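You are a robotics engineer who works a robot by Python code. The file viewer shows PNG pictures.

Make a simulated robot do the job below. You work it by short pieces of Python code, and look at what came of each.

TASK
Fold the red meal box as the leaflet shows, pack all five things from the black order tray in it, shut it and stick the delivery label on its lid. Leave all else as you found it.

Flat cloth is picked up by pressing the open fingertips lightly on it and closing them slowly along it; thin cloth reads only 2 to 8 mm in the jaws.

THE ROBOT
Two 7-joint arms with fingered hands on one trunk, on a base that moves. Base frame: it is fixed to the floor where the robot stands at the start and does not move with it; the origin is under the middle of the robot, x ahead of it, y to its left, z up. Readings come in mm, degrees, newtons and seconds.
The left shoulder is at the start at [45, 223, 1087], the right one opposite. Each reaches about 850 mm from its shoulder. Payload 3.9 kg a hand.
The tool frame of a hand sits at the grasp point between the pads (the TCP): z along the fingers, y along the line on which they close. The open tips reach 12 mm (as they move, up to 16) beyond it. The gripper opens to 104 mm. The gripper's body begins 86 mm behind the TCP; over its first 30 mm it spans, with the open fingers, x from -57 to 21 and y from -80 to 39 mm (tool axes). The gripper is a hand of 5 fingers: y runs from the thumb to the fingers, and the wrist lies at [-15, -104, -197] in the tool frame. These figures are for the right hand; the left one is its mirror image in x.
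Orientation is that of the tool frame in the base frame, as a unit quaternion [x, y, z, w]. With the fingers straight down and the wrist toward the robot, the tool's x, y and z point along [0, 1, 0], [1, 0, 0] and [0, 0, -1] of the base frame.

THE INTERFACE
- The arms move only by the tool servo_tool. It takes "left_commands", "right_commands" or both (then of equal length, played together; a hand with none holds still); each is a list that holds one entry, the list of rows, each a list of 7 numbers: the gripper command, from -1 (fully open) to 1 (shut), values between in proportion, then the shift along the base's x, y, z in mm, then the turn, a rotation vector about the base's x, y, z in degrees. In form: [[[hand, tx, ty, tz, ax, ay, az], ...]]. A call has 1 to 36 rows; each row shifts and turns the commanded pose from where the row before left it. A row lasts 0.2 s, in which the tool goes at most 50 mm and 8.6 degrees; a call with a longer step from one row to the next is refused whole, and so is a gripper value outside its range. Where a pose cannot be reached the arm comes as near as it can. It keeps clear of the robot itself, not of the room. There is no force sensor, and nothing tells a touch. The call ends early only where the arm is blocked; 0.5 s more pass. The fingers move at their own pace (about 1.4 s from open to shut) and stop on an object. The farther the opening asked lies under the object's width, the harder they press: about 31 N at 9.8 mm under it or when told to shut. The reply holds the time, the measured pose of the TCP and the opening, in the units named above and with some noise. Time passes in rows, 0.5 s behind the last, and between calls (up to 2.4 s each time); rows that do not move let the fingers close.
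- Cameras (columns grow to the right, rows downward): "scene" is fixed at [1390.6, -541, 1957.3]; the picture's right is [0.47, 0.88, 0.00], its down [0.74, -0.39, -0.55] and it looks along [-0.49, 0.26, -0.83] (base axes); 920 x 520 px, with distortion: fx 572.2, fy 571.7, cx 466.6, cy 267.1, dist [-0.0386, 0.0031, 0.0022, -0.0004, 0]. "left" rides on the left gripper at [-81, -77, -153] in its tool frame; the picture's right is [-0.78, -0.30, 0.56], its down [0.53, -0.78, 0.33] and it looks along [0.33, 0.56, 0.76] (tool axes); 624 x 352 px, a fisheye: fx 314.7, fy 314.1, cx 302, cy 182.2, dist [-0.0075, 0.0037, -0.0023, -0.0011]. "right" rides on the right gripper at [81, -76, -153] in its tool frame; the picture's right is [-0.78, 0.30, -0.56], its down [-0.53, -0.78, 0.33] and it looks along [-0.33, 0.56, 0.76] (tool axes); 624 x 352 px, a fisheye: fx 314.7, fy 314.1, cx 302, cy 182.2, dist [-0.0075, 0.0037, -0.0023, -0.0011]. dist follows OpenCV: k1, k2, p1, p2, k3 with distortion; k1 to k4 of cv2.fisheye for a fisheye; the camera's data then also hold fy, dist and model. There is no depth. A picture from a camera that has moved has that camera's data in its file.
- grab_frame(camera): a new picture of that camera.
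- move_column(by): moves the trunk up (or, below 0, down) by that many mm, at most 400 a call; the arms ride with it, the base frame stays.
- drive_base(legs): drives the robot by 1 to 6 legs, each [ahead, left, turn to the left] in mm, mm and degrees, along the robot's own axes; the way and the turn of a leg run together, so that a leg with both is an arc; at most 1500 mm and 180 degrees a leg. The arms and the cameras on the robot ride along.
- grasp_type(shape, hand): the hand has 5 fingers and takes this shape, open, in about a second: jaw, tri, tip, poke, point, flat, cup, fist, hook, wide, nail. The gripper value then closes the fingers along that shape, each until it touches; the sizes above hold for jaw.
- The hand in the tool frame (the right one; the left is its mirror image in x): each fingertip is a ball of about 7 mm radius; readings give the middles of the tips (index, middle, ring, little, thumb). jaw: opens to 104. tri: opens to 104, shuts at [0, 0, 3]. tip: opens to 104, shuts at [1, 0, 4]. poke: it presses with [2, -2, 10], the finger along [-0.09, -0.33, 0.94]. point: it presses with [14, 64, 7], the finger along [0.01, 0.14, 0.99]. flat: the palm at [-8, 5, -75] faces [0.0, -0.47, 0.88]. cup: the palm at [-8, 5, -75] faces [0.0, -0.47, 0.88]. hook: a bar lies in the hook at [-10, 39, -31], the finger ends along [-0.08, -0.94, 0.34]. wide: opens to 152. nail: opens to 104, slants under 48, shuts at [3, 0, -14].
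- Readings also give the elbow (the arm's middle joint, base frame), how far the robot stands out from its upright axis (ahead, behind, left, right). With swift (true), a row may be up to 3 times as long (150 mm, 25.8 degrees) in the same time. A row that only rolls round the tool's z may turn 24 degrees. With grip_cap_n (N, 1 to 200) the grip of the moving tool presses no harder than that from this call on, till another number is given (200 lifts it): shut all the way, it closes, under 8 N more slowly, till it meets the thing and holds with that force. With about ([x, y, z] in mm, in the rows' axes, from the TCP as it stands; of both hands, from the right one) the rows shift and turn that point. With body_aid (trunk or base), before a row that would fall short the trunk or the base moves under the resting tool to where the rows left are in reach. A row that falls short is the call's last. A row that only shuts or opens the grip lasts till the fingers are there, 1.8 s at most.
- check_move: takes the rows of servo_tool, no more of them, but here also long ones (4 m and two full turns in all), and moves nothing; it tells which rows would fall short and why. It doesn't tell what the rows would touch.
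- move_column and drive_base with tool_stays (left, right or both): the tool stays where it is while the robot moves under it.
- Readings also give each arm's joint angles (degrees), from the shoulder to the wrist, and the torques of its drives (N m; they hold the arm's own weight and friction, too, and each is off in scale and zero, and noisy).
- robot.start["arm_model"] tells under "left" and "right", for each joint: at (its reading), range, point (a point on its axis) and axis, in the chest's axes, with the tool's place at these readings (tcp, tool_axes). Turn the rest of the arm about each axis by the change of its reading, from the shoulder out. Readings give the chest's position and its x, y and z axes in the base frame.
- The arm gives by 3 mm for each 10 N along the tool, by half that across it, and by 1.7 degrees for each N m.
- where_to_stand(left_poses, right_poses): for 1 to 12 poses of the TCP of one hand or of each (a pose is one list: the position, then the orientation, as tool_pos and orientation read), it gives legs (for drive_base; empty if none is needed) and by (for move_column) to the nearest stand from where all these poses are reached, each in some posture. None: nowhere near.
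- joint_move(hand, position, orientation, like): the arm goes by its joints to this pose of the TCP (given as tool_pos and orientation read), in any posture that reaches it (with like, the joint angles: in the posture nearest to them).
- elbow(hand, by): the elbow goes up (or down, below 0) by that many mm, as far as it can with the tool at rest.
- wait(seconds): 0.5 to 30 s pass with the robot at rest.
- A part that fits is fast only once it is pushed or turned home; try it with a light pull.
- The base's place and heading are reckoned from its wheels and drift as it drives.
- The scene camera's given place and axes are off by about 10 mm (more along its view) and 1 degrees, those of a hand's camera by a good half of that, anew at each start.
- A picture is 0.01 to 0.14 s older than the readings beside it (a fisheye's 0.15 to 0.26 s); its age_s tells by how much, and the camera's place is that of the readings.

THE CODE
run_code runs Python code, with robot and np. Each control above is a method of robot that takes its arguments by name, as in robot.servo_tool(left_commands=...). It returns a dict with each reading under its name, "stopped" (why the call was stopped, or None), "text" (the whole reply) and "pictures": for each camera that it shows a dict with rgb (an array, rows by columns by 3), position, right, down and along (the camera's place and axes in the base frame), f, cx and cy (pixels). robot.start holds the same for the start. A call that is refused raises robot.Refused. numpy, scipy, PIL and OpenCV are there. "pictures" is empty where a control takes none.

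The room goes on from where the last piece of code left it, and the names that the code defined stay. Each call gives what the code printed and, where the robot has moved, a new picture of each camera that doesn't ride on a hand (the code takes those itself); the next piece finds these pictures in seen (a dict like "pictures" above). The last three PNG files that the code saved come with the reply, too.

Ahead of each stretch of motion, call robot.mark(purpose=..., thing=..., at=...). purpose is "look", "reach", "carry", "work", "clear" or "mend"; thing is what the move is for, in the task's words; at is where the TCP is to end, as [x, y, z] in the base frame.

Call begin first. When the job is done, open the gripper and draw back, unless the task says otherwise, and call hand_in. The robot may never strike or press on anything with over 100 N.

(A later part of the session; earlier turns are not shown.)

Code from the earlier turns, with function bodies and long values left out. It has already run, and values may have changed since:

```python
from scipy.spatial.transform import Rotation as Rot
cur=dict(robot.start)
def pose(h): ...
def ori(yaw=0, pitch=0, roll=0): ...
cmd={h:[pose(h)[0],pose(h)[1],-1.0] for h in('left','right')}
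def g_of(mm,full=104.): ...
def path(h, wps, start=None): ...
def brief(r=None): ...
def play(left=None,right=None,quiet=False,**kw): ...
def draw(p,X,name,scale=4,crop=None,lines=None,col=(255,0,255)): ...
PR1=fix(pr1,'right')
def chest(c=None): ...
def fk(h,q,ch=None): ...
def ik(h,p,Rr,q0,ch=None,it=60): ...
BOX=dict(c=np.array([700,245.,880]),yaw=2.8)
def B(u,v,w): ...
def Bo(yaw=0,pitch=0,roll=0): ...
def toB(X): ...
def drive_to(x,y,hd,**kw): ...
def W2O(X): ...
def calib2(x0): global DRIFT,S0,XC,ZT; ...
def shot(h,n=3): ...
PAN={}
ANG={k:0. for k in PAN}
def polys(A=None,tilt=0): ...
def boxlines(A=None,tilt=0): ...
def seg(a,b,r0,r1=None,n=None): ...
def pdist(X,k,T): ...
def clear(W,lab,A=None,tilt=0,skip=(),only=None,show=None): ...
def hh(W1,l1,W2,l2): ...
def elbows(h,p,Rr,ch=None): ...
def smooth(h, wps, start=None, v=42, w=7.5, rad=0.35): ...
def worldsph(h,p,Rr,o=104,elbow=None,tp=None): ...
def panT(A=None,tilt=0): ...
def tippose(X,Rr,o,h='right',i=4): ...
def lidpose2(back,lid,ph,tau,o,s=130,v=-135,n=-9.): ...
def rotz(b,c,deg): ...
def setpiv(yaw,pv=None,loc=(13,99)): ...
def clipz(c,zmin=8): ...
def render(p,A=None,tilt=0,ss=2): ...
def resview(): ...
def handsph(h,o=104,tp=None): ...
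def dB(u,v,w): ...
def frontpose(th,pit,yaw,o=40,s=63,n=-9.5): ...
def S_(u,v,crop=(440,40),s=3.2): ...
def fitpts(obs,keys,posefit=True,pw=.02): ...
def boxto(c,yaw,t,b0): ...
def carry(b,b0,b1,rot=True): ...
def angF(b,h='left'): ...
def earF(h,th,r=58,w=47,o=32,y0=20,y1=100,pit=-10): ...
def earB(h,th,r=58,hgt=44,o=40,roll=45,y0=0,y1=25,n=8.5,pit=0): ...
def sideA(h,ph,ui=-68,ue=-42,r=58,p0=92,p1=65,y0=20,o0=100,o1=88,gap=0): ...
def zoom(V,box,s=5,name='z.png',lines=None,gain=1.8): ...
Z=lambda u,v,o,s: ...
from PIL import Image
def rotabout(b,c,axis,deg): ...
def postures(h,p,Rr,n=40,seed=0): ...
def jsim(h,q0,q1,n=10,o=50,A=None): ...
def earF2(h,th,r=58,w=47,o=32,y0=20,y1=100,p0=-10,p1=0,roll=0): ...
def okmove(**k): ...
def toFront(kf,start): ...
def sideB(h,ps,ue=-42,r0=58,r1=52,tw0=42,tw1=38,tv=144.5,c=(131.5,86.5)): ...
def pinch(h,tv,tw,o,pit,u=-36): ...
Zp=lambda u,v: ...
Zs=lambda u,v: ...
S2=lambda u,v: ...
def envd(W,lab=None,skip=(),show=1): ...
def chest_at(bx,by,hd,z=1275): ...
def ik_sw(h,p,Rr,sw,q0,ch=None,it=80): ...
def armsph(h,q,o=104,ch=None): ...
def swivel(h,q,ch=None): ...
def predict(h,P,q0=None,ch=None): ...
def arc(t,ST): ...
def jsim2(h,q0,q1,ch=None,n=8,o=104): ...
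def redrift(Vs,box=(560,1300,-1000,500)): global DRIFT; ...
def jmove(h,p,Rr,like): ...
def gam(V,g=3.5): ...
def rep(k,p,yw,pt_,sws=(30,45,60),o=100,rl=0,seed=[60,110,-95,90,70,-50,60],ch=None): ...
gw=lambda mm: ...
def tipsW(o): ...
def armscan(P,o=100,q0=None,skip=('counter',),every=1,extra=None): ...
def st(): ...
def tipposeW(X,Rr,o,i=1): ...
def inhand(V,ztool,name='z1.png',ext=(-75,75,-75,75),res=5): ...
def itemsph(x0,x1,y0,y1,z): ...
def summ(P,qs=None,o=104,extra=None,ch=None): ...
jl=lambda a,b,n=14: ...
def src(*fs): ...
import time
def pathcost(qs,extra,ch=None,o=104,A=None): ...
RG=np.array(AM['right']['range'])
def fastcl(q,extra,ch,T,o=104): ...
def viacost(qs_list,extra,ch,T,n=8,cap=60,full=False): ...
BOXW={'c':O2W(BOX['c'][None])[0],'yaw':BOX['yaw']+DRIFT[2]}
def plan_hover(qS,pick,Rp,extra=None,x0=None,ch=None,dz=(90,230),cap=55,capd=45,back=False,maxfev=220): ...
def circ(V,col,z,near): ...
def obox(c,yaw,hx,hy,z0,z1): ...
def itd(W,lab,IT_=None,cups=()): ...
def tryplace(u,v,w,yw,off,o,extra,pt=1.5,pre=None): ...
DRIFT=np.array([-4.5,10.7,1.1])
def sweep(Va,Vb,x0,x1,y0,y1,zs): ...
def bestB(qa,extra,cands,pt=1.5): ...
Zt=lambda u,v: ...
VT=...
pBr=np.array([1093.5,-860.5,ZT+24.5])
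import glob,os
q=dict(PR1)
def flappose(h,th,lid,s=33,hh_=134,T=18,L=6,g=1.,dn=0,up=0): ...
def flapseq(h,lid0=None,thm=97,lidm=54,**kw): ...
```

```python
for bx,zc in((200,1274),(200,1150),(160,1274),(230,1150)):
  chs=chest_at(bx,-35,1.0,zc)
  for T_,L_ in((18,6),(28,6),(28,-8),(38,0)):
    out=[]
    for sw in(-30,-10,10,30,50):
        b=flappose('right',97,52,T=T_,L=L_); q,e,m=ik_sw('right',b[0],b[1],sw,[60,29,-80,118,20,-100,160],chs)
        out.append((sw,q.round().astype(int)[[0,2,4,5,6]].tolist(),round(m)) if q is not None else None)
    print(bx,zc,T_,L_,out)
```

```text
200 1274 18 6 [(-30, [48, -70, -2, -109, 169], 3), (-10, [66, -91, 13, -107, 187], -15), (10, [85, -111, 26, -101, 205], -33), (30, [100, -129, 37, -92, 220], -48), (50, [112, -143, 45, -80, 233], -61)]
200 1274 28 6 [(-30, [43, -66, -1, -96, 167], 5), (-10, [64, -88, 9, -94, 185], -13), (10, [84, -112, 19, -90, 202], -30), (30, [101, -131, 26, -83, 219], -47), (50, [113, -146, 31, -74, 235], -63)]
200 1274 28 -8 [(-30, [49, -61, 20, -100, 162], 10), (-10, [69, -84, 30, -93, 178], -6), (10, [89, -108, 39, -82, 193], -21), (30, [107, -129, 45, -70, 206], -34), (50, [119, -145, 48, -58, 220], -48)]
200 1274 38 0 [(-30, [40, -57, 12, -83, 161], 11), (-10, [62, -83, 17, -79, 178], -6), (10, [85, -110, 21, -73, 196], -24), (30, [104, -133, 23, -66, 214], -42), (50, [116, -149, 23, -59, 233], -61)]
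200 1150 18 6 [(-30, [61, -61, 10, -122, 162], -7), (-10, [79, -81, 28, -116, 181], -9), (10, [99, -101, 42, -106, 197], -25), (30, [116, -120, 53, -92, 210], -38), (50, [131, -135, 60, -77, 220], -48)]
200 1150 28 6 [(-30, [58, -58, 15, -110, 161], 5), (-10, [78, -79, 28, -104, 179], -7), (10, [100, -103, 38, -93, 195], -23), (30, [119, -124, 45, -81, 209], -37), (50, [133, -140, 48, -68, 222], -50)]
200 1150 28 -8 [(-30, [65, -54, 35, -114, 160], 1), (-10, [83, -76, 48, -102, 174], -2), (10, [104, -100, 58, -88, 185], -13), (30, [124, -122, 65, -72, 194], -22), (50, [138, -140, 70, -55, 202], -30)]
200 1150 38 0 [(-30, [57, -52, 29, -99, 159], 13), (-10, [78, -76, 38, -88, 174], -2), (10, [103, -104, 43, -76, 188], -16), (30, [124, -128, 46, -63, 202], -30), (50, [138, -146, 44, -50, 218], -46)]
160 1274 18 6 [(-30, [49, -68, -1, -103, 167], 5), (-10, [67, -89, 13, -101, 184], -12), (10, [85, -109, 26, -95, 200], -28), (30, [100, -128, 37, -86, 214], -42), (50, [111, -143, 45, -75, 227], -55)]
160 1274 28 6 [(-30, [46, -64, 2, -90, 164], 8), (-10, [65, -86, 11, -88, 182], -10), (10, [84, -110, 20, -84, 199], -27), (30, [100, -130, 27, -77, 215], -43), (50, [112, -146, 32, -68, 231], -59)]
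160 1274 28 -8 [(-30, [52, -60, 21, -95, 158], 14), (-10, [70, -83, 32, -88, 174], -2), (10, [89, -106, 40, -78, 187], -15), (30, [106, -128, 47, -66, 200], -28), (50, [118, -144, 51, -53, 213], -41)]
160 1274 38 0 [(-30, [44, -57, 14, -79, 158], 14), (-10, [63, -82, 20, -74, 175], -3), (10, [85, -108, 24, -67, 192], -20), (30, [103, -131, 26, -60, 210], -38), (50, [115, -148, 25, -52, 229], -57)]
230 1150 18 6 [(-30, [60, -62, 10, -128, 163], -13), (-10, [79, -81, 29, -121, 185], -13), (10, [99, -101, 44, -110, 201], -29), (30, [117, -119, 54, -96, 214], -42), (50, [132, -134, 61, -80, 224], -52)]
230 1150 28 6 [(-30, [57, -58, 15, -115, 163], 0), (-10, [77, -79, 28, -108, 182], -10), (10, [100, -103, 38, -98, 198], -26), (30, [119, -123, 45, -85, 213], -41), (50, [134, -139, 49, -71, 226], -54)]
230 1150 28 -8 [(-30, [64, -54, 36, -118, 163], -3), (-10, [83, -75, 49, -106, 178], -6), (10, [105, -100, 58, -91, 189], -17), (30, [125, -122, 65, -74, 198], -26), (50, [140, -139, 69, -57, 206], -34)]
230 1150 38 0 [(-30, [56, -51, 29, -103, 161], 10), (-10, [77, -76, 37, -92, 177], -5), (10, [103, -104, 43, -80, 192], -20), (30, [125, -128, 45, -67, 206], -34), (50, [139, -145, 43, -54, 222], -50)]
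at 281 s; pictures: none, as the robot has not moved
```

```python
def flapseq(h,lid0=None,thm=97,lidm=52,n1=14,n2=8):
    lid0=ANG['lid'] if lid0 is None else lid0
    return [(th,lid0) for th in np.linspace(0,thm,n1+1)]+[(thm,l) for l in np.linspace(lid0,lidm,n2+1)[1:]]
for bx in(200,220):
  chs=chest_at(bx,-35,1.0,1274)
  for T_,L_ in((20,4),(24,0),(24,-6),(28,-4)):
    for sw in(-30,-15):
        h='right'; seq=flapseq(h); P=[flappose(h,*a,T=T_,L=L_) for a in seq]
        q0,e,m=ik_sw(h,P[0][0],P[0][1],sw,[90,20,-70,50,75,-85,30],chs)
        if q0 is None: print(bx,T_,'far',round(e)); continue
        qs=predict(h,P,q0,chs); err=max(np.linalg.norm(fk(h,q,chs)[0]-b[0]) for q,b in zip(qs,P))
        A={'dustR':97,'lid':52}; W,lab=worldsph(h,P[-1][0],P[-1][1],4)
        print(bx,T_,L_,sw,[qs[i].round().astype(int).tolist() for i in(0,14,22)],'mg',round(min(np.minimum(q-RG[:,0],RG[:,1]-q).min() for q in qs)),'err',round(err,1),'d',round(elbows(h,P[0][0],P[0][1],chs)[1]),clear(W,lab,A,only=['lid','tuck','sideR','front']),clear(W,lab,A,only=['dustR'],skip=['tip0','tip1','tip2','tip4'])[0])
```

```text
200 20 4 -30 [[85, 12, -59, 39, 61, -90, 22], [85, 6, -64, 47, 54, -115, 129], [52, 31, -73, 119, 4, -107, 172]] mg 0 err 4.3 d 608 (15.7, 'thumb', 'tuck') 1.5
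200 20 4 -15 [[89, 14, -74, 39, 75, -86, 24], [89, 8, -76, 47, 67, -111, 131], [52, 31, -73, 119, 4, -107, 172]] mg 0 err 0.3 d 608 (15.7, 'thumb', 'tuck') 1.5
200 24 0 -30 [[89, 5, -59, 23, 59, -92, 16], [85, 5, -60, 41, 55, -115, 125], [54, 34, -73, 120, 12, -102, 172]] mg 0 err 4.1 d 625 (10.5, 'thumb', 'tuck') 0.7
200 24 0 -15 [[91, 6, -74, 23, 73, -89, 17], [89, 7, -73, 41, 68, -112, 127], [54, 34, -73, 120, 12, -102, 172]] mg 0 err 0.2 d 625 (10.5, 'thumb', 'tuck') 0.7
200 24 -6 -30 [[90, 1, -59, 20, 53, -92, 15], [88, -2, -55, 22, 49, -115, 114], [59, 34, -74, 119, 22, -102, 172]] mg 0 err 9.6 d 628 (0.9, 'thumb', 'tuck') 0.7
200 24 -6 -15 [[92, 2, -74, 20, 67, -90, 16], [91, -1, -71, 22, 65, -113, 116], [59, 34, -74, 119, 22, -102, 172]] mg 0 err 0.1 d 628 (0.9, 'thumb', 'tuck') 0.7
200 28 far 643
200 28 far 643
220 20 4 -30 [[82, 17, -58, 50, 62, -93, 28], [86, 11, -71, 56, 64, -115, 136], [50, 31, -73, 123, 2, -109, 172]] mg 0 err 3.6 d 588 (15.7, 'thumb', 'tuck') 1.5
220 20 4 -15 [[88, 19, -74, 50, 75, -87, 30], [88, 12, -75, 56, 68, -114, 137], [50, 31, -73, 123, 2, -109, 172]] mg 0 err 0.2 d 588 (15.7, 'thumb', 'tuck') 1.5
220 24 0 -30 [[85, 11, -59, 40, 59, -96, 24], [86, 11, -69, 52, 67, -115, 132], [52, 34, -72, 124, 10, -105, 172]] mg 0 err 3.5 d 605 (10.5, 'thumb', 'tuck') 0.7
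220 24 0 -15 [[89, 13, -74, 40, 73, -91, 26], [87, 11, -72, 52, 69, -114, 133], [52, 34, -72, 124, 10, -105, 172]] mg 0 err 0.2 d 605 (10.5, 'thumb', 'tuck') 0.7
220 24 -6 -30 [[85, 8, -59, 39, 53, -98, 23], [89, 7, -73, 40, 72, -115, 126], [56, 34, -72, 123, 20, -105, 172]] mg 0 err 5.9 d 608 (0.9, 'thumb', 'tuck') 0.7
220 24 -6 -15 [[90, 10, -74, 39, 68, -94, 25], [89, 7, -74, 40, 72, -115, 126], [56, 34, -72, 123, 20, -105, 172]] mg 0 err 2.8 d 608 (0.9, 'thumb', 'tuck') 0.7
220 28 -4 -30 [[88, 4, -60, 26, 56, -98, 18], [86, 10, -67, 47, 69, -115, 129], [54, 37, -72, 125, 18, -99, 172]] mg 0 err 4.3 d 623 (5.9, 'thumb', 'tuck') -0.4
220 28 -4 -15 [[91, 5, -74, 26, 71, -94, 19], [87, 11, -68, 47, 70, -115, 129], [54, 37, -72, 125, 18, -99, 172]] mg 0 err 0.2 d 623 (5.9, 'thumb', 'tuck') -0.4
at 281 s; pictures: none, as the robot has not moved
```

```python
IB=np.array([[x,-2,6,19] for x in np.linspace(-68,64,9)])
Pup=smooth('right',[dict(p=pBr+[-6,22,130],R=ori(-80,2)),dict(p=np.array([1020,-660,1140.]),R=ori(-50,2))])
qs=predict('right',Pup); print(qs[-1].round(),pathcost(qs,IB)[:2])
CB2=[([703,-271,1065],20),([695,-280,1075],15),([690,-271,1075],25),([685,-280,1085],15),([680,-290,1085],20)]
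best=bestB(qs[-1],IB,CB2,2)
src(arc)
def drivescan(qr,ql,tgt,extra=None,n=10):
    x0,y0,h0=cur['robot x, y, heading']; d=np.array(tgt[:2])-[x0,y0]; dt=np.radians(tgt[2]-h0); k=(dt/2)/np.sin(dt/2); a0=np.arctan2(d[1],d[0])-dt/2; Ls=np.linalg.norm(d)*k
    for t in np.linspace(0,1,n+1):
        a=dt*t; pos=np.array([x0,y0])+(Ls*t*np.sinc(a/2/np.pi))*np.array([np.cos(a0+a/2),np.sin(a0+a/2)]); ch_=chest_at(pos[0],pos[1],h0+np.degrees(a),cur['chest position'][2])
        x,M,_,_=fk('right',qr,ch_); W,lab=armsph('right',qr,40,ch_)
        if extra is not None: W=np.r_[W,np.c_[extra[:,:3]@M.T+x,extra[:,3]]]; lab=np.r_[lab,['item']*len(extra)]
        W2,l2=armsph('left',ql,70,ch_)
        print(pos.round(),round(h0+np.degrees(a)),x.round(),envd(W,lab,skip=['counter']),clear(W,lab,only=['lid','dustR','tuck','front','sideR']),clear(W2,l2,only=['lid','dustL','tuck','front','sideL']))
drivescan(best[3],np.array(cur['left_joint angles']),(215,-32,1),IB)
```

```text
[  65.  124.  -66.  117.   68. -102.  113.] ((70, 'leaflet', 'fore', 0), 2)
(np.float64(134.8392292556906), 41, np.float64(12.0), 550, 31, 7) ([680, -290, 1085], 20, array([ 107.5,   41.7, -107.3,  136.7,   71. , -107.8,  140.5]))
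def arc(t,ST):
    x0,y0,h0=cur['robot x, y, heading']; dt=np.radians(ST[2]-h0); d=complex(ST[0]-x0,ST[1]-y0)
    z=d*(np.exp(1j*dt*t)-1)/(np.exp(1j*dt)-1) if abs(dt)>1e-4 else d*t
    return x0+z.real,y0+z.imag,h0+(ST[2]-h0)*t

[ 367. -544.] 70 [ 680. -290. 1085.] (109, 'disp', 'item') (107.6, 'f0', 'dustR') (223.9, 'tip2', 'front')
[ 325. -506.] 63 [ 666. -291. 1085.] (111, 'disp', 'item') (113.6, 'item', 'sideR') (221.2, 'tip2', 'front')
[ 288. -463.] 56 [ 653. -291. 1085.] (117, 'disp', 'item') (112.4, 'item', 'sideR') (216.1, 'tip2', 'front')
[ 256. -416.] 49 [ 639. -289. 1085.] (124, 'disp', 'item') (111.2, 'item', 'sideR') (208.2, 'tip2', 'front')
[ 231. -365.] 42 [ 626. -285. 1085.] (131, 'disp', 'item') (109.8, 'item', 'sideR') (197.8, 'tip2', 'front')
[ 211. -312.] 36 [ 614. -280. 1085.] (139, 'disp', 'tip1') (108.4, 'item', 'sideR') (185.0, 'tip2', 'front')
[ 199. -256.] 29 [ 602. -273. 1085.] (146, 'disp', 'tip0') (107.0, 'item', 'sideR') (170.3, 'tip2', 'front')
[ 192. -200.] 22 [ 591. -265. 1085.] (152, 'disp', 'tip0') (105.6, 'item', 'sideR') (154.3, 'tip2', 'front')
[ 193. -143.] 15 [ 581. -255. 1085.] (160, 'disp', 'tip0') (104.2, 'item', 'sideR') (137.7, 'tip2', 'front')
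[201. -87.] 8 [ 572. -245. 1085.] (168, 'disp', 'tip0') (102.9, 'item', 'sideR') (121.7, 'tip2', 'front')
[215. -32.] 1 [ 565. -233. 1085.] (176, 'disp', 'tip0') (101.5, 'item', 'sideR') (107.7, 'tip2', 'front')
at 281 s; pictures: none, as the robot has not moved
```

```python
r=play(right=Pup,grip_cap_n=14); print(cur['right_fingertips'])
T17=shot('right',2); draw(T17,None,'r2.png',1.5)
best=bestB(np.array(cur['right_joint angles']),IB,CB2,2)
if not r['stopped'] and best[0][1]>35 and best[0][4]<46 and cur['right_opening']>28:
    r=jmove('right',np.array(best[1],float),Bo(best[2],2),best[3]); print(cur['right_fingertips'])
    if not r['stopped'] and cur['right_opening']>26:
        drive_to(217,-32,1); brief()
        VR_=shot('right',2); VR_=shot('right',3); VL=shot('left',3)
        d0=DRIFT.copy(); print('old',d0); redrift([VR_,VL])
        BOX['c']=W2O(BOXW['c'][None])[0]; BOX['yaw']=BOXW['yaw']-DRIFT[2]; print(BOX)
        for V_,n in((VR_,'r.png'),(VL,'l.png')): q=dict(V_); q['rgb']=np.clip(V_['rgb']*1.4,0,255); draw(q,None,n,2,lines=boxlines())
```

```text
left [ 387.3 -189.9 1065.1] err [ 1.8 -2.6  1.3] ang [ 0.2  0.1 -0. ] open 70.2 jaw q [96.8, 55.0, -100.2, 123.4, -76.5, 48.9, 158.4]
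right [1018.  -660.3 1140.3] err [-2.  -0.3  0.3] ang [ 0.1  0.2 -0.1] open 32.8 wide q [62.5, 125.5, -65.5, 117.8, 69.2, -100.8, 113.5]
t 283.1 base [366.8, -544.3, 70.0] trunk [-388.0, 4.0] chest [358.5, -573.8, 1273.3]
[[5.4, 23.1, 4.1], [-11.4, 23.0, 4.9], [-27.9, 23.1, 0.7], [-42.4, 19.9, -12.3], [-1.1, -26.6, 2.9]]
(np.float64(144.1435478891039), 45, np.float64(13.1), 550, 36, 7) ([680, -290, 1085], 20, array([ 107.4,   41.6, -107.3,  136.7,   70.9, -107.7,  140.5]))
left [ 386.2 -187.2 1063.5] err [ 0.7  0.1 -0.3] ang [ 0.2  0.1 -0.2] open 70.2 jaw q [96.6, 54.9, -100.4, 123.4, -76.8, 48.6, 158.3]
right [ 680.6 -290.3 1085.2] err [ 0.6 -0.3  0.2] ang [-0.   0.3  0. ] open 32.8 wide q [109.1, 41.8, -108.8, 137.7, 71.6, -106.7, 141.6]
t 287.1 base [366.8, -544.3, 70.0] trunk [-388.0, 4.0] chest [358.4, -570.6, 1274.4]
elbow [856.5, -449.2, 1348.9] swivel 15.0
[[5.4, 23.1, 4.1], [-11.4, 23.0, 4.9], [-27.6, 22.9, 1.2], [-42.4, 19.9, -12.3], [-0.2, -27.4, 3.0]]
[186.61372785305358, 535.8599005761057, -69.0] None
left [ 555.6   87.9 1063.6] err [0. 0. 0.] ang [0. 0. 0.] open 70.2 jaw q [96.6, 55.0, -100.4, 123.4, -76.8, 48.6, 158.3]
right [ 562.6 -222.5 1085.5] err [0. 0. 0.] ang [0. 0. 0.] open 33.3 wide q [109.1, 41.7, -108.9, 137.7, 71.6, -106.8, 141.6]
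t 291.1 base [216.5, -26.3, 0.3] trunk [-389.0, 2.0] chest [187.2, -20.0, 1274.6]
old [-4.5 10.7  1.1]
135 [ 1.7 -3.7  0. ]
31 [-2.1 -2.8  0. ]
drift [-1.8  7.6  0.8] res 0.32
137 [ 0.3 -0.1  0. ]
31 [-3.2  0.3  0. ]
drift [-1.8  7.6  0.8] res 0.31
{'c': array([725.7, -19.6, 880.2]), 'yaw': np.float64(1.153028558321738)}
at 291 s; pictures: scene, r2.png, r.png, l.png
```

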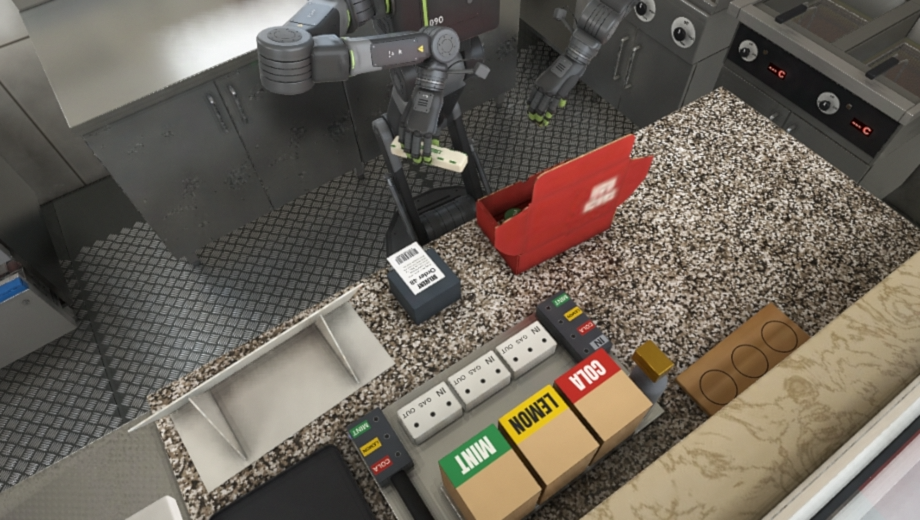

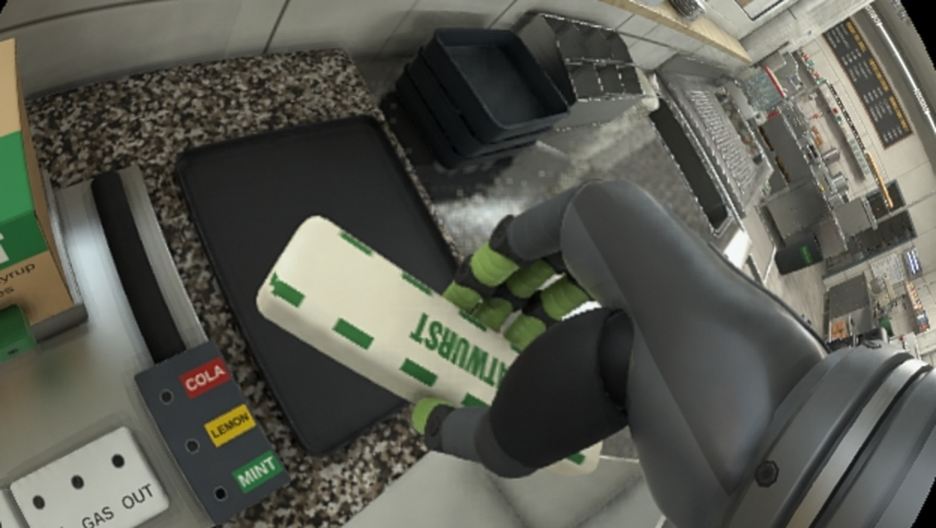

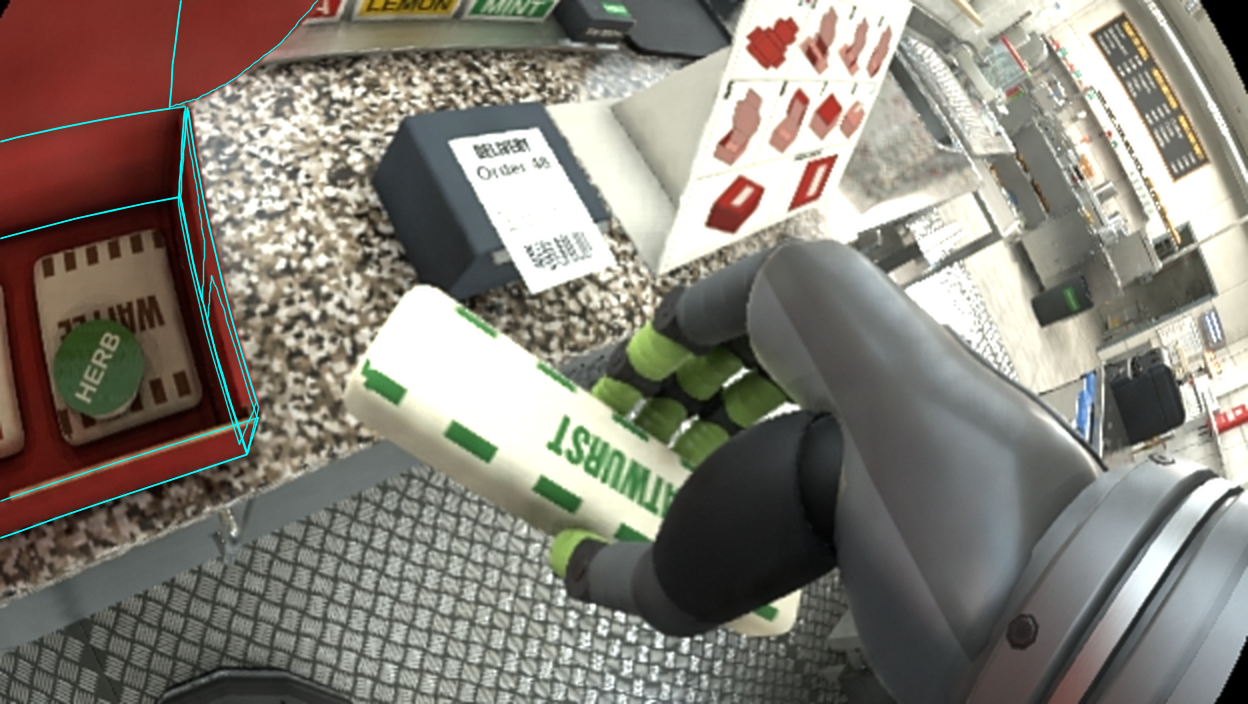

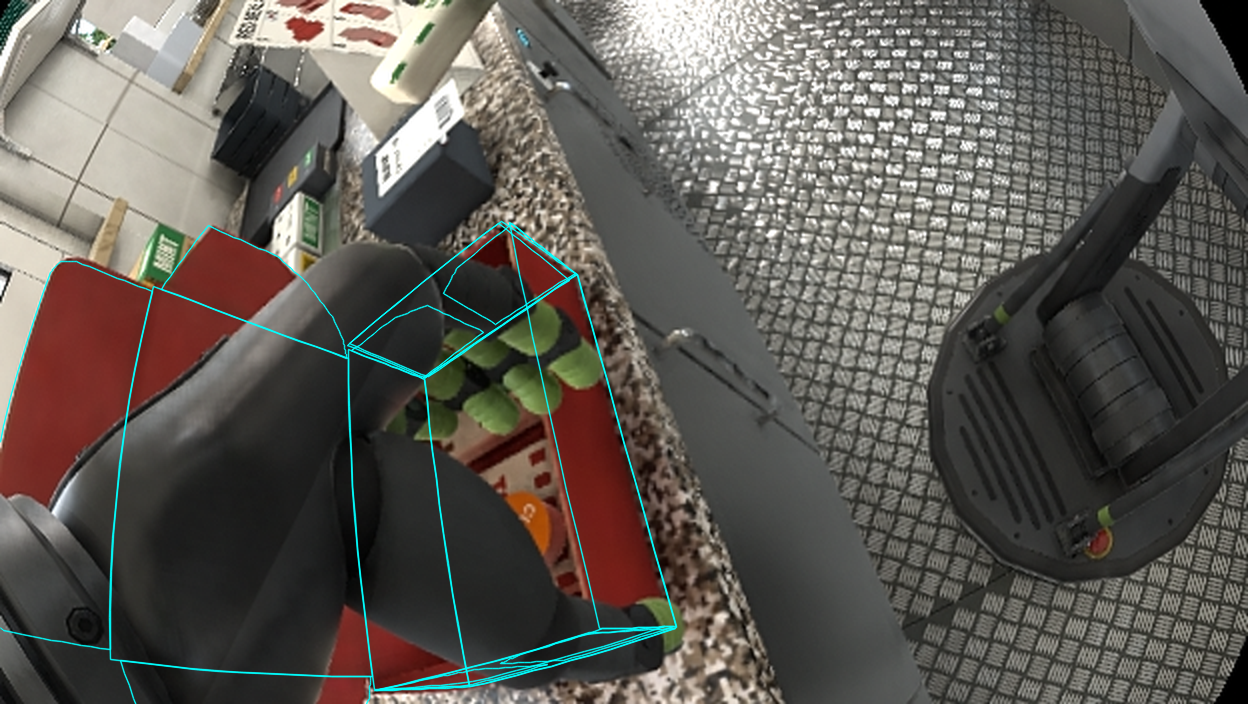

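```python
KW=dict(T=20,L=4)
ch=chest(); bL=flappose('left',0,ANG['lid'],up=60,**KW); print(bL[0].round(),elbows('left',bL[0],bL[1])[1])
qL0=np.array(cur['left_joint angles']); WR,lR=armsph('right',np.array(cur['right_joint angles']),40); p,Rr=pose('right'); WR=np.r_[WR,np.c_[Rr.apply(IB[:,:3])+p,IB[:,3]]]; lR=np.r_[lR,['item']*len(IB)]
for sw in(-15,):
    qL,e,m=ik_sw('left',bL[0],bL[1],sw,[88,19,-72,50,73,-87,28]); print(sw,qL.round(),e,m)
    for q in jl(qL0,qL,11):
        x,M,pts,_=fk('left',q); W,lab=armsph('left',q,70); print(x.round(),clear(W,lab,only=['lid','dustL','tuck','front','sideL']),envd(W,lab,skip=['counter']),hh(W,lab,WR,lR),'elb',pts[3].round())
```

```text
[ 826.  143. 1160.] 597.3798130120759
-15 [ 94.  17. -74.  45.  77. -92.  28.] 0.0002495217937482872 23.117680121385632
[ 554.   88. 1065.] (105.2, 'tip2', 'front') (328, 'manif', 'tip3') (156.9, 'palm', 'cam') elb [ 423.  463. 1294.]
[ 604.   27. 1121.] (138.7, 'tip4', 'front') (309, 'manif', 'tip2') (86.9, 'f0', 'cam') elb [ 439.  449. 1296.]
[ 673.  -11. 1191.] (109.0, 'tip3', 'tuck') (312, 'manif', 'tip4') (91.2, 'f0', 'cam') elb [ 455.  434. 1298.]
[ 753.  -16. 1260.] (80.4, 'tip4', 'tuck') (312, 'manif', 'tip4') (165.7, 'cam', 'cam') elb [ 470.  418. 1300.]
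[ 835.   11. 1311.] (58.1, 'tip4', 'tuck') (335, 'manif', 'tip4') (169.5, 'cam', 'cam') elb [ 483.  401. 1301.]
[ 905.   62. 1333.] (89.7, 'thumb', 'tuck') (314, 'co2', 'tip4') (200.6, 'cam', 'cam') elb [ 495.  384. 1302.]
[ 950.  119. 1319.] (103.4, 'thumb', 'tuck') (306, 'co2', 'tip4') (243.4, 'cam', 'cam') elb [ 507.  365. 1303.]
[ 962.  163. 1276.] (102.1, 'thumb', 'tuck') (303, 'co2', 'tip0') (279.8, 'cam', 'cam') elb [ 517.  346. 1303.]
[ 941.  181. 1223.] (84.6, 'thumb', 'tuck') (299, 'co2', 'tip0') (298.3, 'cam', 'cam') elb [ 525.  327. 1304.]
[ 892.  172. 1178.] (55.3, 'thumb', 'tuck') (302, 'co2', 'f0') (296.9, 'cam', 'cam') elb [ 533.  306. 1304.]
[ 826.  143. 1160.] (39.3, 'tip0', 'dustL') (272, 'manif', 'tip0') (282.7, 'cam', 'cam') elb [ 539.  286. 1304.]
at 291 s; pictures: none, as the robot has not moved
```

```python
def segdev(X):
    a,b=X[0],X[-1]; t=np.clip((X-a)@(b-a)/((b-a)@(b-a)),0,1); return np.linalg.norm(X-(a+t[:,None]*(b-a)),axis=1).max()
HL=handsph('left',70); TT=panT()
def evalL(qa,qb,n=9):
    X=[];d=1e9;dr=1e9
    for q in jl(qa,qb,n):
        x,M,pts,_=fk('left',q); W=np.r_[np.c_[HL[0][:,:3]@M.T+x,HL[0][:,3]],seg(pts[3],pts[5],42,40)]; X.append(x)
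        for k in('lid','dustL','tuck'): d=min(d,(pdist(W[:,:3],k,TT)-W[:,3]).min())
        dr=min(dr,(np.linalg.norm(W[::3,None,:3]-WR[None,::3,:3],axis=-1)-W[::3,3:]-WR[::3,3]).min())
    X=np.array(X); return d,dr,segdev(X),np.linalg.norm(np.diff(X,axis=0),axis=1).sum(),X
res=[]
for pos in([700,200,1200],[740,190,1220],[780,180,1230],[680,160,1190],[720,230,1230],[760,220,1250],[800,170,1240],[780,230,1220]):
    for yw in(-20,0,20):
        for pt_ in(10,30,50):
            Rr=ori(yw,pt_); q,e,m=ik_sw('left',np.array(pos,float),Rr,-12,[90,30,-75,80,70,-60,60],it=30)
            if q is None or e>1 or m<8 or q[5]>-15: continue
            d,dr,dev,L_,X=evalL(qL0,q)
            rest=np.linalg.norm(bL[0]-pos)+3*np.degrees((bL[1]*Rr.inv()).magnitude())
            if d>55 and dr>70 and dev<185: res.append((round(L_+rest),pos,yw,pt_,q.round().astype(int).tolist(),round(d),round(dr),round(dev)))
res.sort(key=lambda x:x[0]); [print(x) for x in res[:8]];
```

```text
(778, [780, 180, 1230], -20, 50, [69, 63, -64, 117, 17, -34, 66], 84, 94, 148)
(785, [740, 190, 1220], -20, 50, [59, 68, -56, 125, 15, -35, 67], 103, 89, 149)
(787, [800, 170, 1240], -20, 50, [73, 59, -67, 113, 18, -34, 65], 72, 95, 147)
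(795, [780, 180, 1230], -20, 30, [85, 58, -70, 110, 54, -49, 41], 73, 85, 172)
(797, [700, 200, 1200], -20, 50, [41, 73, -41, 132, 10, -35, 69], 125, 88, 149)
(801, [800, 170, 1240], -20, 30, [88, 54, -72, 105, 55, -49, 40], 70, 85, 168)
(805, [740, 190, 1220], -20, 30, [81, 64, -67, 119, 52, -51, 44], 92, 84, 175)
(809, [780, 230, 1220], -20, 50, [61, 68, -57, 114, 22, -25, 59], 99, 108, 145)
at 291 s; pictures: none, as the robot has not moved
```

```python
for V_,nm in((VT,'VT'),):
    for col,c,h in(('g',(-30,-63),49),('o',(-28,54),57)):
        x=circ(V_,col,ZT+h,B(c[0],c[1],h))[0]; print(nm,col,(np.r_[x[:2]]-[728.9,-22.8]).round(1),x[2])
x=circ(VR_,'g',ZT+49,B(-30,-63,49))[0]; print('now',toB(np.r_[x[:2],0]).round(1),x[2])
pI=np.array([780,180,1230.]); RI=ori(-20,30); qI,e,m=ik_sw('left',pI,RI,-12,[85,58,-70,110,54,-49,41])
RBB=Bo(2,2); pBB=B(20,11,0); pBB[2]=932.5
P=smooth('right',[dict(p=pBB+dB(-45,-60,110),R=Bo(-8,2)),dict(p=pBB+dB(-2,0,80),R=RBB,r=30),dict(p=pBB+[0,0,26])],v=38); P+=path('right',[dict(p=pBB+[0,0,8]),dict(p=pBB)],start=P[-1])
bL=flappose('left',0,ANG['lid'],up=48,g=g_of(44),**KW)
PL=smooth('left',[dict(p=bL[0]+[0,5,35],R=bL[1]*Rot.identity()),dict(p=bL[0],R=bL[1],g=bL[2])],start=[pI,RI,cmd['left'][2]])
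PLf=PL+[PL[-1]]*(len(P)-len(PL)); qr=predict('right',P); ql=predict('left',PLf,qI)
cups=[('herb',B(-32,-65,49)),('curry',B(-28,54,57))]
for b,q,q2 in zip(P,qr,ql):
    W,lab=armsph('right',q,40); W=np.r_[W,np.c_[b[1].apply(IB[:,:3])+b[0],IB[:,3]]]; lab=np.r_[lab,['item']*len(IB)]; W2,l2=armsph('left',q2,50)
    print(toB(b[0]).round(),q.round().astype(int).tolist(),clear(W,lab,only=['lid','dustR','tuck','front','sideR','sideL','back']),itd(W,lab,{'x':obox((0,0),0,1,1,0,1)},cups)[1:],hh(W,lab,W2,l2),clear(W2,l2,only=['lid','dustL','tuck']))
print(ql[-1].round(),swivel('left',ql[-1]))
```

```text
VT g [-31.8 -69.8] 22.4
VT o [-33.   41.7] 26.0
now [ -31.7  -64.1 -880.2] 23.1
[-142. -173.  198.] [108, 38, -109, 133, 67, -102, 135] (86.2, 'item', 'sideR') [(137.7, 'herb', 'item'), (195.6, 'curry', 'item')] (205.7, 'cam', 'cam') (65.6, 'tip0', 'tuck')
[-117. -146.  190.] [106, 35, -110, 129, 63, -98, 128] (79.3, 'item', 'sideR') [(119.5, 'herb', 'item'), (163.2, 'curry', 'item')] (188.0, 'cam', 'cam') (57.6, 'tip0', 'tuck')
[ -91. -119.  182.] [105, 32, -110, 124, 60, -92, 121] (71.0, 'item', 'sideR') [(108.4, 'herb', 'item'), (133.9, 'curry', 'item')] (178.6, 'cam', 'cam') (50.5, 'tip0', 'tuck')
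[-66. -92. 175.] [104, 29, -110, 118, 57, -86, 113] (62.5, 'item', 'sideR') [(100.6, 'herb', 'item'), (108.8, 'curry', 'item')] (176.9, 'cam', 'cam') (45.0, 'tip0', 'tuck')
[-41. -65. 167.] [102, 26, -110, 112, 55, -80, 106] (54.3, 'item', 'sideR') [(92.7, 'herb', 'item'), (89.5, 'curry', 'item')] (181.3, 'cam', 'cam') (41.8, 'tip0', 'tuck')
[-18. -38. 156.] [100, 22, -110, 106, 54, -74, 100] (49.5, 'item', 'sideR') [(82.2, 'herb', 'item'), (74.4, 'curry', 'item')] (168.0, 'cam', 'thumb') (40.7, 'tip0', 'tuck')
[  3. -10. 142.] [98, 18, -110, 98, 54, -69, 94] (33.4, 'f1', 'lid') [(68.7, 'herb', 'item'), (60.7, 'curry', 'item')] (148.9, 'cam', 'thumb') (40.2, 'tip0', 'tuck')
[ 18.  10. 116.] [95, 14, -111, 92, 52, -64, 91] (16.4, 'f1', 'lid') [(47.1, 'herb', 'item'), (36.7, 'curry', 'item')] (136.2, 'cam', 'tip4') (39.3, 'tip0', 'tuck')
[20. 11. 78.] [91, 13, -113, 89, 48, -62, 93] (11.9, 'f1', 'lid') [(17.5, 'herb', 'item'), (6.0, 'curry', 'item')] (136.6, 'cam', 'tip4') (26.8, 'tip0', 'dustL')
[20. 11. 60.] [89, 12, -114, 88, 46, -61, 94] (10.7, 'f1', 'lid') [(9.7, 'herb', 'item'), (0.8, 'curry', 'item')] (142.1, 'cam', 'tip4') (26.8, 'tip0', 'dustL')
[20. 11. 52.] [88, 12, -115, 87, 45, -60, 94] (10.2, 'f1', 'lid') [(9.2, 'herb', 'item'), (0.8, 'curry', 'item')] (145.2, 'cam', 'tip4') (26.8, 'tip0', 'dustL')
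[ 95.  18. -79.  47.  82. -89.  29.] -10.0
at 291 s; pictures: none, as the robot has not moved
```

```python
robot.mark(purpose='reach',thing='left side flap of the lid',at=flappose('left',0,ANG['lid'],**KW)[0].round().tolist())
r=jmove('left',pI,RI,qI)
if not r['stopped']:
    pBB=B(21.5,11,0); pBB[2]=932.5
    P=smooth('right',[dict(p=pBB+dB(-45,-60,115),R=Bo(-8,2)),dict(p=pBB+dB(-3,0,72),R=RBB)],v=38); P+=path('right',[dict(p=pBB+dB(-1,0,58))],start=P[-1])
    PL=smooth('left',[dict(p=bL[0]+[0,5,35],R=bL[1]),dict(p=bL[0],R=bL[1],g=bL[2])])
    ok=okmove(left=PL,right=P); print(ok)
    if ok[0]:
        robot.mark(purpose='carry',thing='bratwurst',at=pBB.round().tolist())
        play(left=PL,right=P,grip_cap_n=14); print(cur['right_fingertips'])
        VR_=shot('right',2); VR_=shot('right',3); VL=shot('left',3)
        for V_,n in((VR_,'r.png'),(VL,'l.png')): q=dict(V_); q['rgb']=np.clip(V_['rgb']*1.4,0,255); draw(q,None,n,2,lines=boxlines())
        for h in(55,58,61): x=circ(VR_,'o',ZT+h,B(-28,54,57))[0]; print(h,toB(np.r_[x[:2],0]).round(1),x[2])
```

```text
left [ 779.7  180.1 1231. ] err [-0.3  0.1  1. ] ang [-0.1 -0.   0.1] open 70.2 jaw q [83.4, 58.0, -68.5, 110.3, 53.2, -49.6, 41.1]
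right [ 562.1 -223.  1085.5] err [-0.5 -0.5  0. ] ang [0. 0. 0.] open 33.7 wide q [108.5, 41.6, -109.4, 137.8, 70.8, -106.6, 142.0]
t 295.4 base [216.5, -26.2, 0.3] trunk [-389.0, 2.0] chest [186.9, -20.0, 1278.7]
elbow [412.8, 472.2, 1265.3] swivel -13.0
(True, 'every row is in reach')
left [ 824.4  142.1 1149. ] err [-0.8  0.1  0.7] ang [ 0.1  0.  -0. ] open 43.3 jaw q [94.6, 19.5, -78.8, 49.2, 81.5, -89.0, 30.3]
right [745.7  -9.8 991.2] err [-0.3 -1.6  0.7] ang [ 0.4 -0.1 -0.3] open 32.7 wide q [94.9, 13.9, -113.1, 92.5, 51.1, -63.1, 93.2]
t 298.5 base [216.5, -26.2, 0.3] trunk [-394.0, -3.0] chest [189.0, -21.0, 1279.1]
[[5.4, 23.1, 4.1], [-11.0, 22.8, 4.5], [-26.6, 22.9, -0.3], [-42.4, 19.9, -12.3], [-0.2, -27.4, 3.0]]
55 [ -26.9   57.3 -880.2] 24.8
58 [ -27.5   57.8 -880.2] 24.4
61 [ -28.1   58.3 -880.2] 24.0
at 299 s; pictures: scene, r.png, l.png
```

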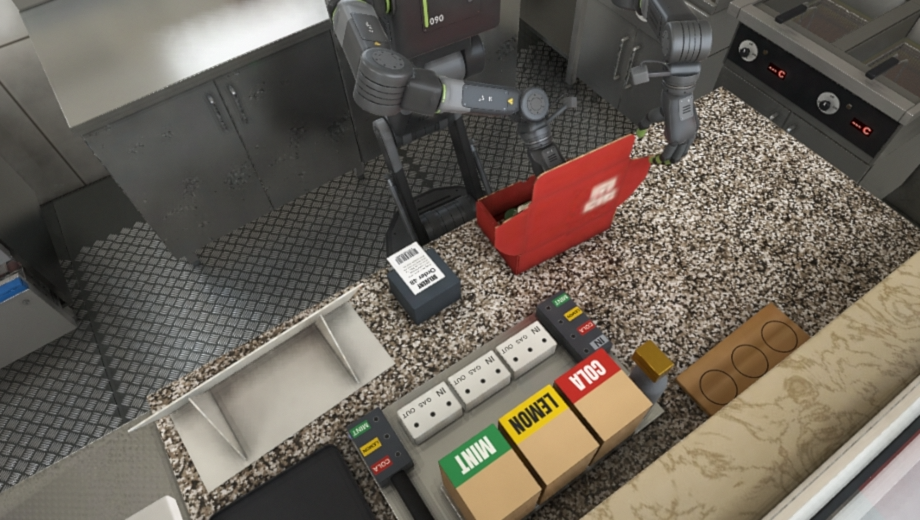

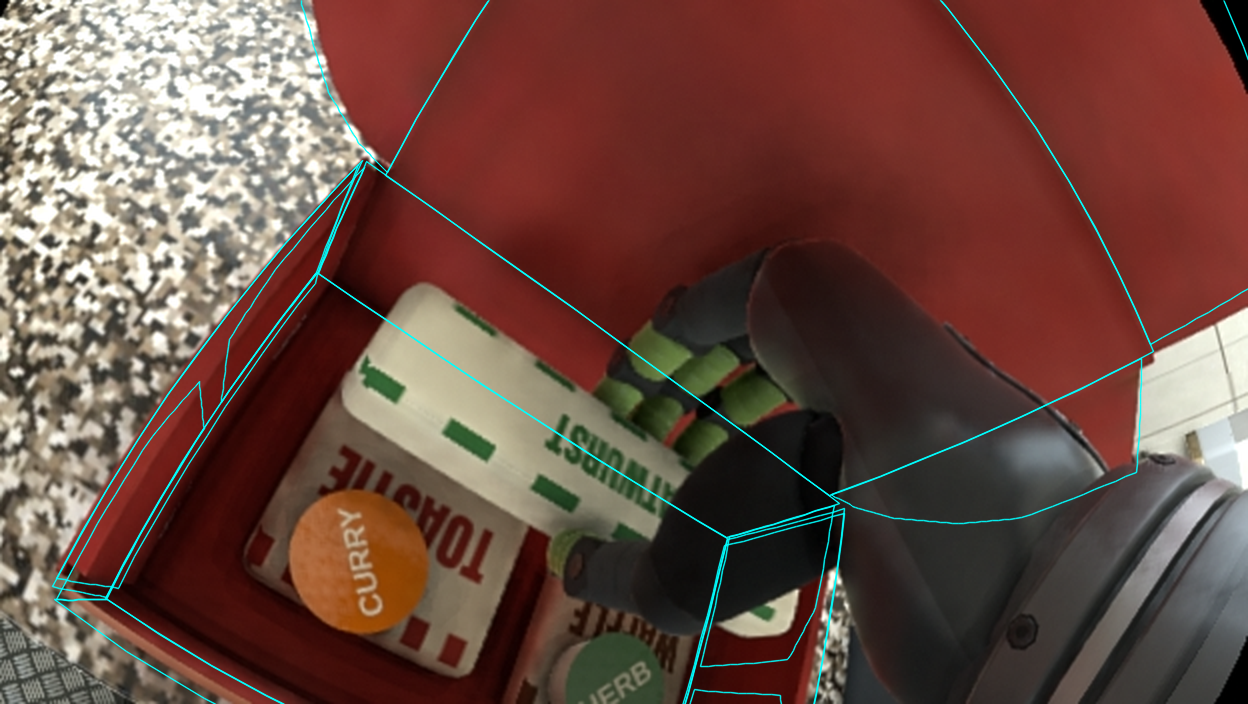

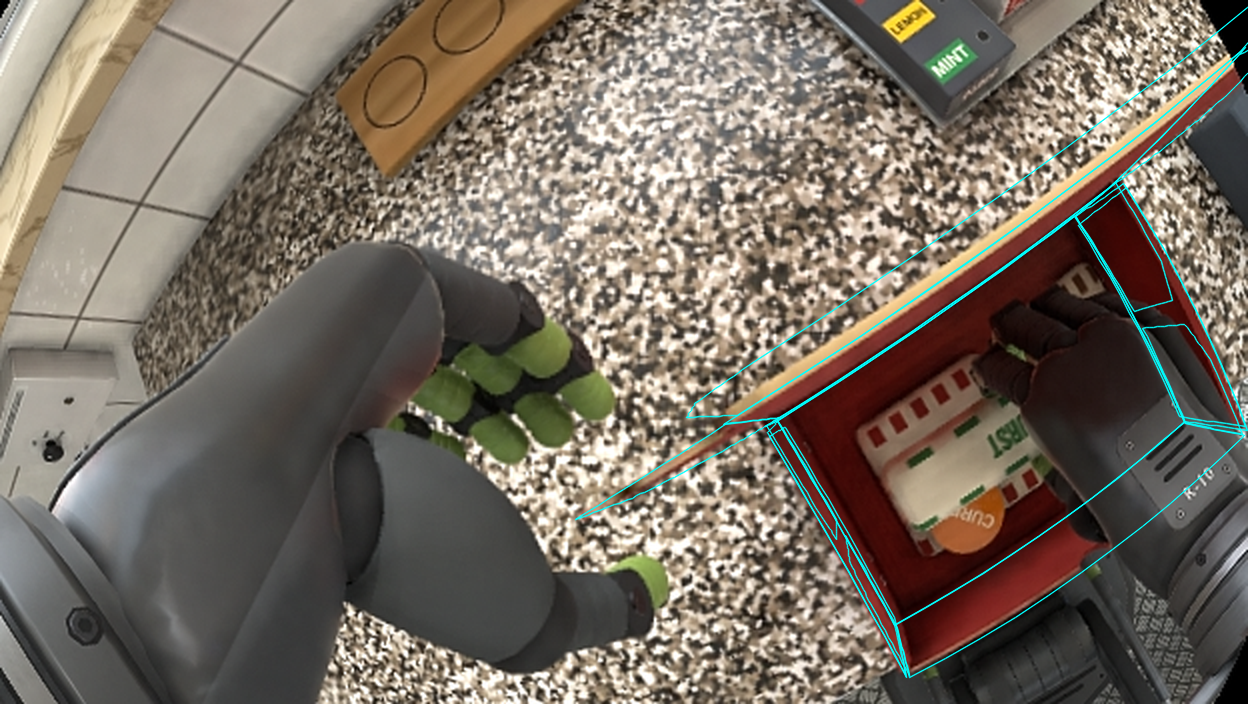

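```python
P=path('right',[dict(p=pBB+[0,0,30]),dict(p=pBB+[0,0,9]),dict(p=pBB)])
r=play(right=P,grip_cap_n=14); print(cur['right_fingertips'])
V=shot('right',2); q=dict(V); q['rgb']=np.clip(V['rgb']*1.5,0,255); draw(q,None,'r.png',2)
VL=shot('left',3); zoom(VL,(380,80,624,352),4,'l.png',gain=1.6)
```

```text
left [ 824.   141.9 1149.4] err [-1.2 -0.1  1.1] ang [-0. -0.  0.] open 43.3 jaw q [94.9, 19.4, -78.7, 49.0, 81.6, -89.3, 30.2]
right [747.6 -10.2 933.2] err [ 0.6 -2.   0.7] ang [ 0.3 -0.1 -0.1] open 32.7 wide q [89.2, 12.3, -116.2, 88.4, 45.2, -59.6, 96.2]
t 299.5 base [216.5, -26.2, 0.3] trunk [-394.0, -3.0] chest [189.0, -19.4, 1275.5]
[[5.4, 23.1, 4.1], [-10.5, 23.0, 3.8], [-26.6, 22.9, -0.3], [-42.4, 19.9, -12.3], [-0.2, -27.4, 3.0]]
at 300 s; pictures: scene, r.png, l.png
```

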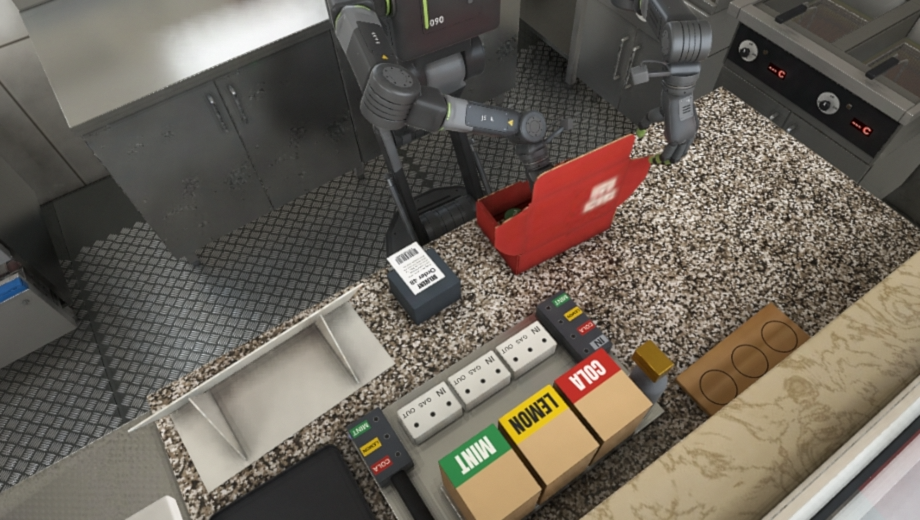

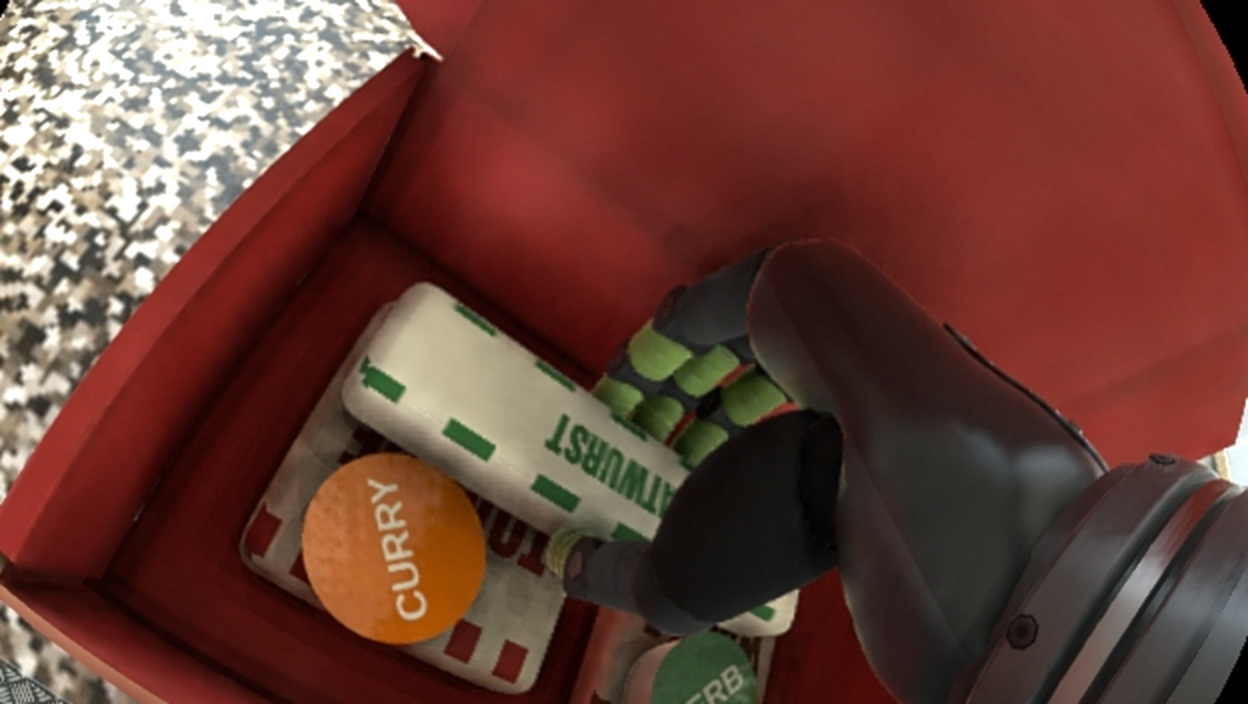

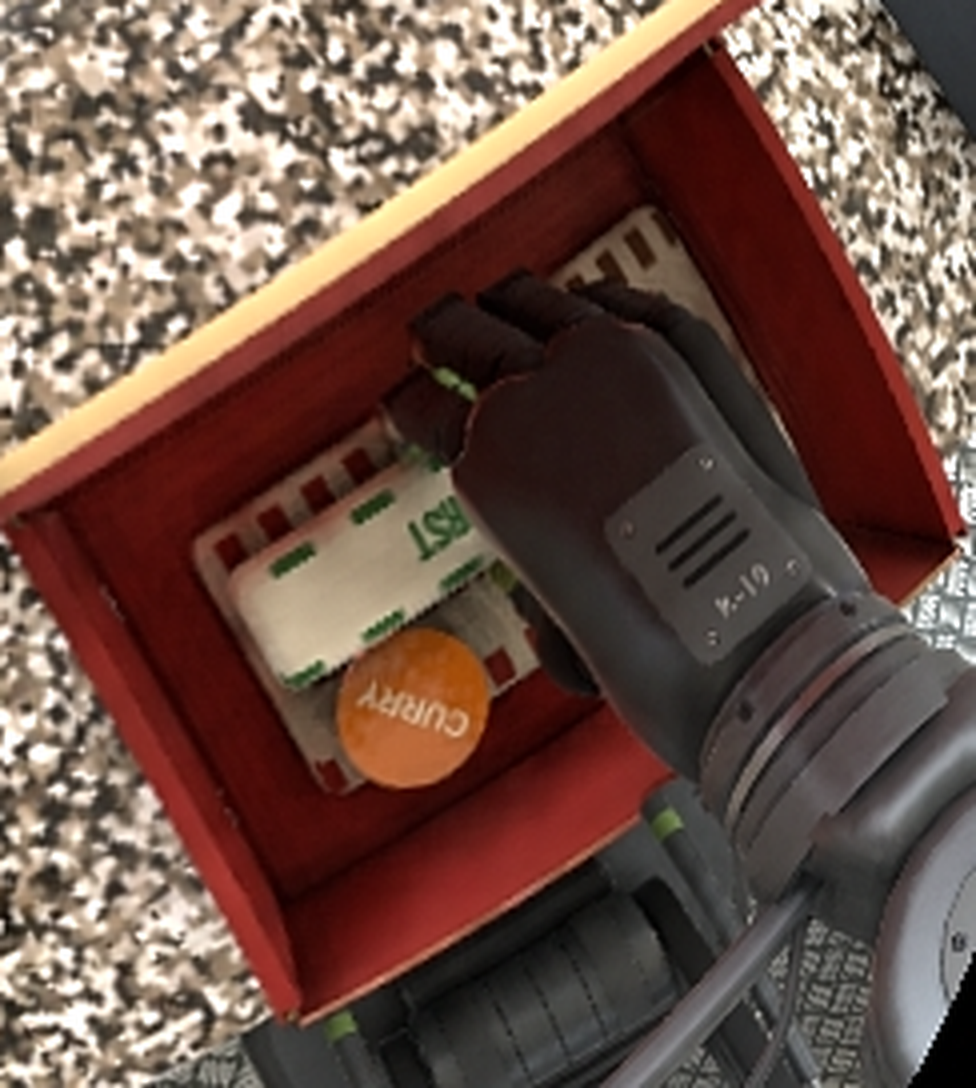

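```python
VS=shot('scene',4)
zoom(VL,(270,20,624,290),3.4,'z.png',lines=boxlines(),gain=1.3)
zoom(VL,(270,190,420,290),8,'z1.png',gain=1.3)
zoom(VS,(465,120,680,285),5.6,'z2.png',lines=boxlines(),gain=1.2)
print(VL['position'],toB(VL['position']))
```

```text
[ 820.9   73.3 1316.5] [ 97.1  90.9 436.3]
at 300 s; pictures: z.png, z1.png, z2.png
```

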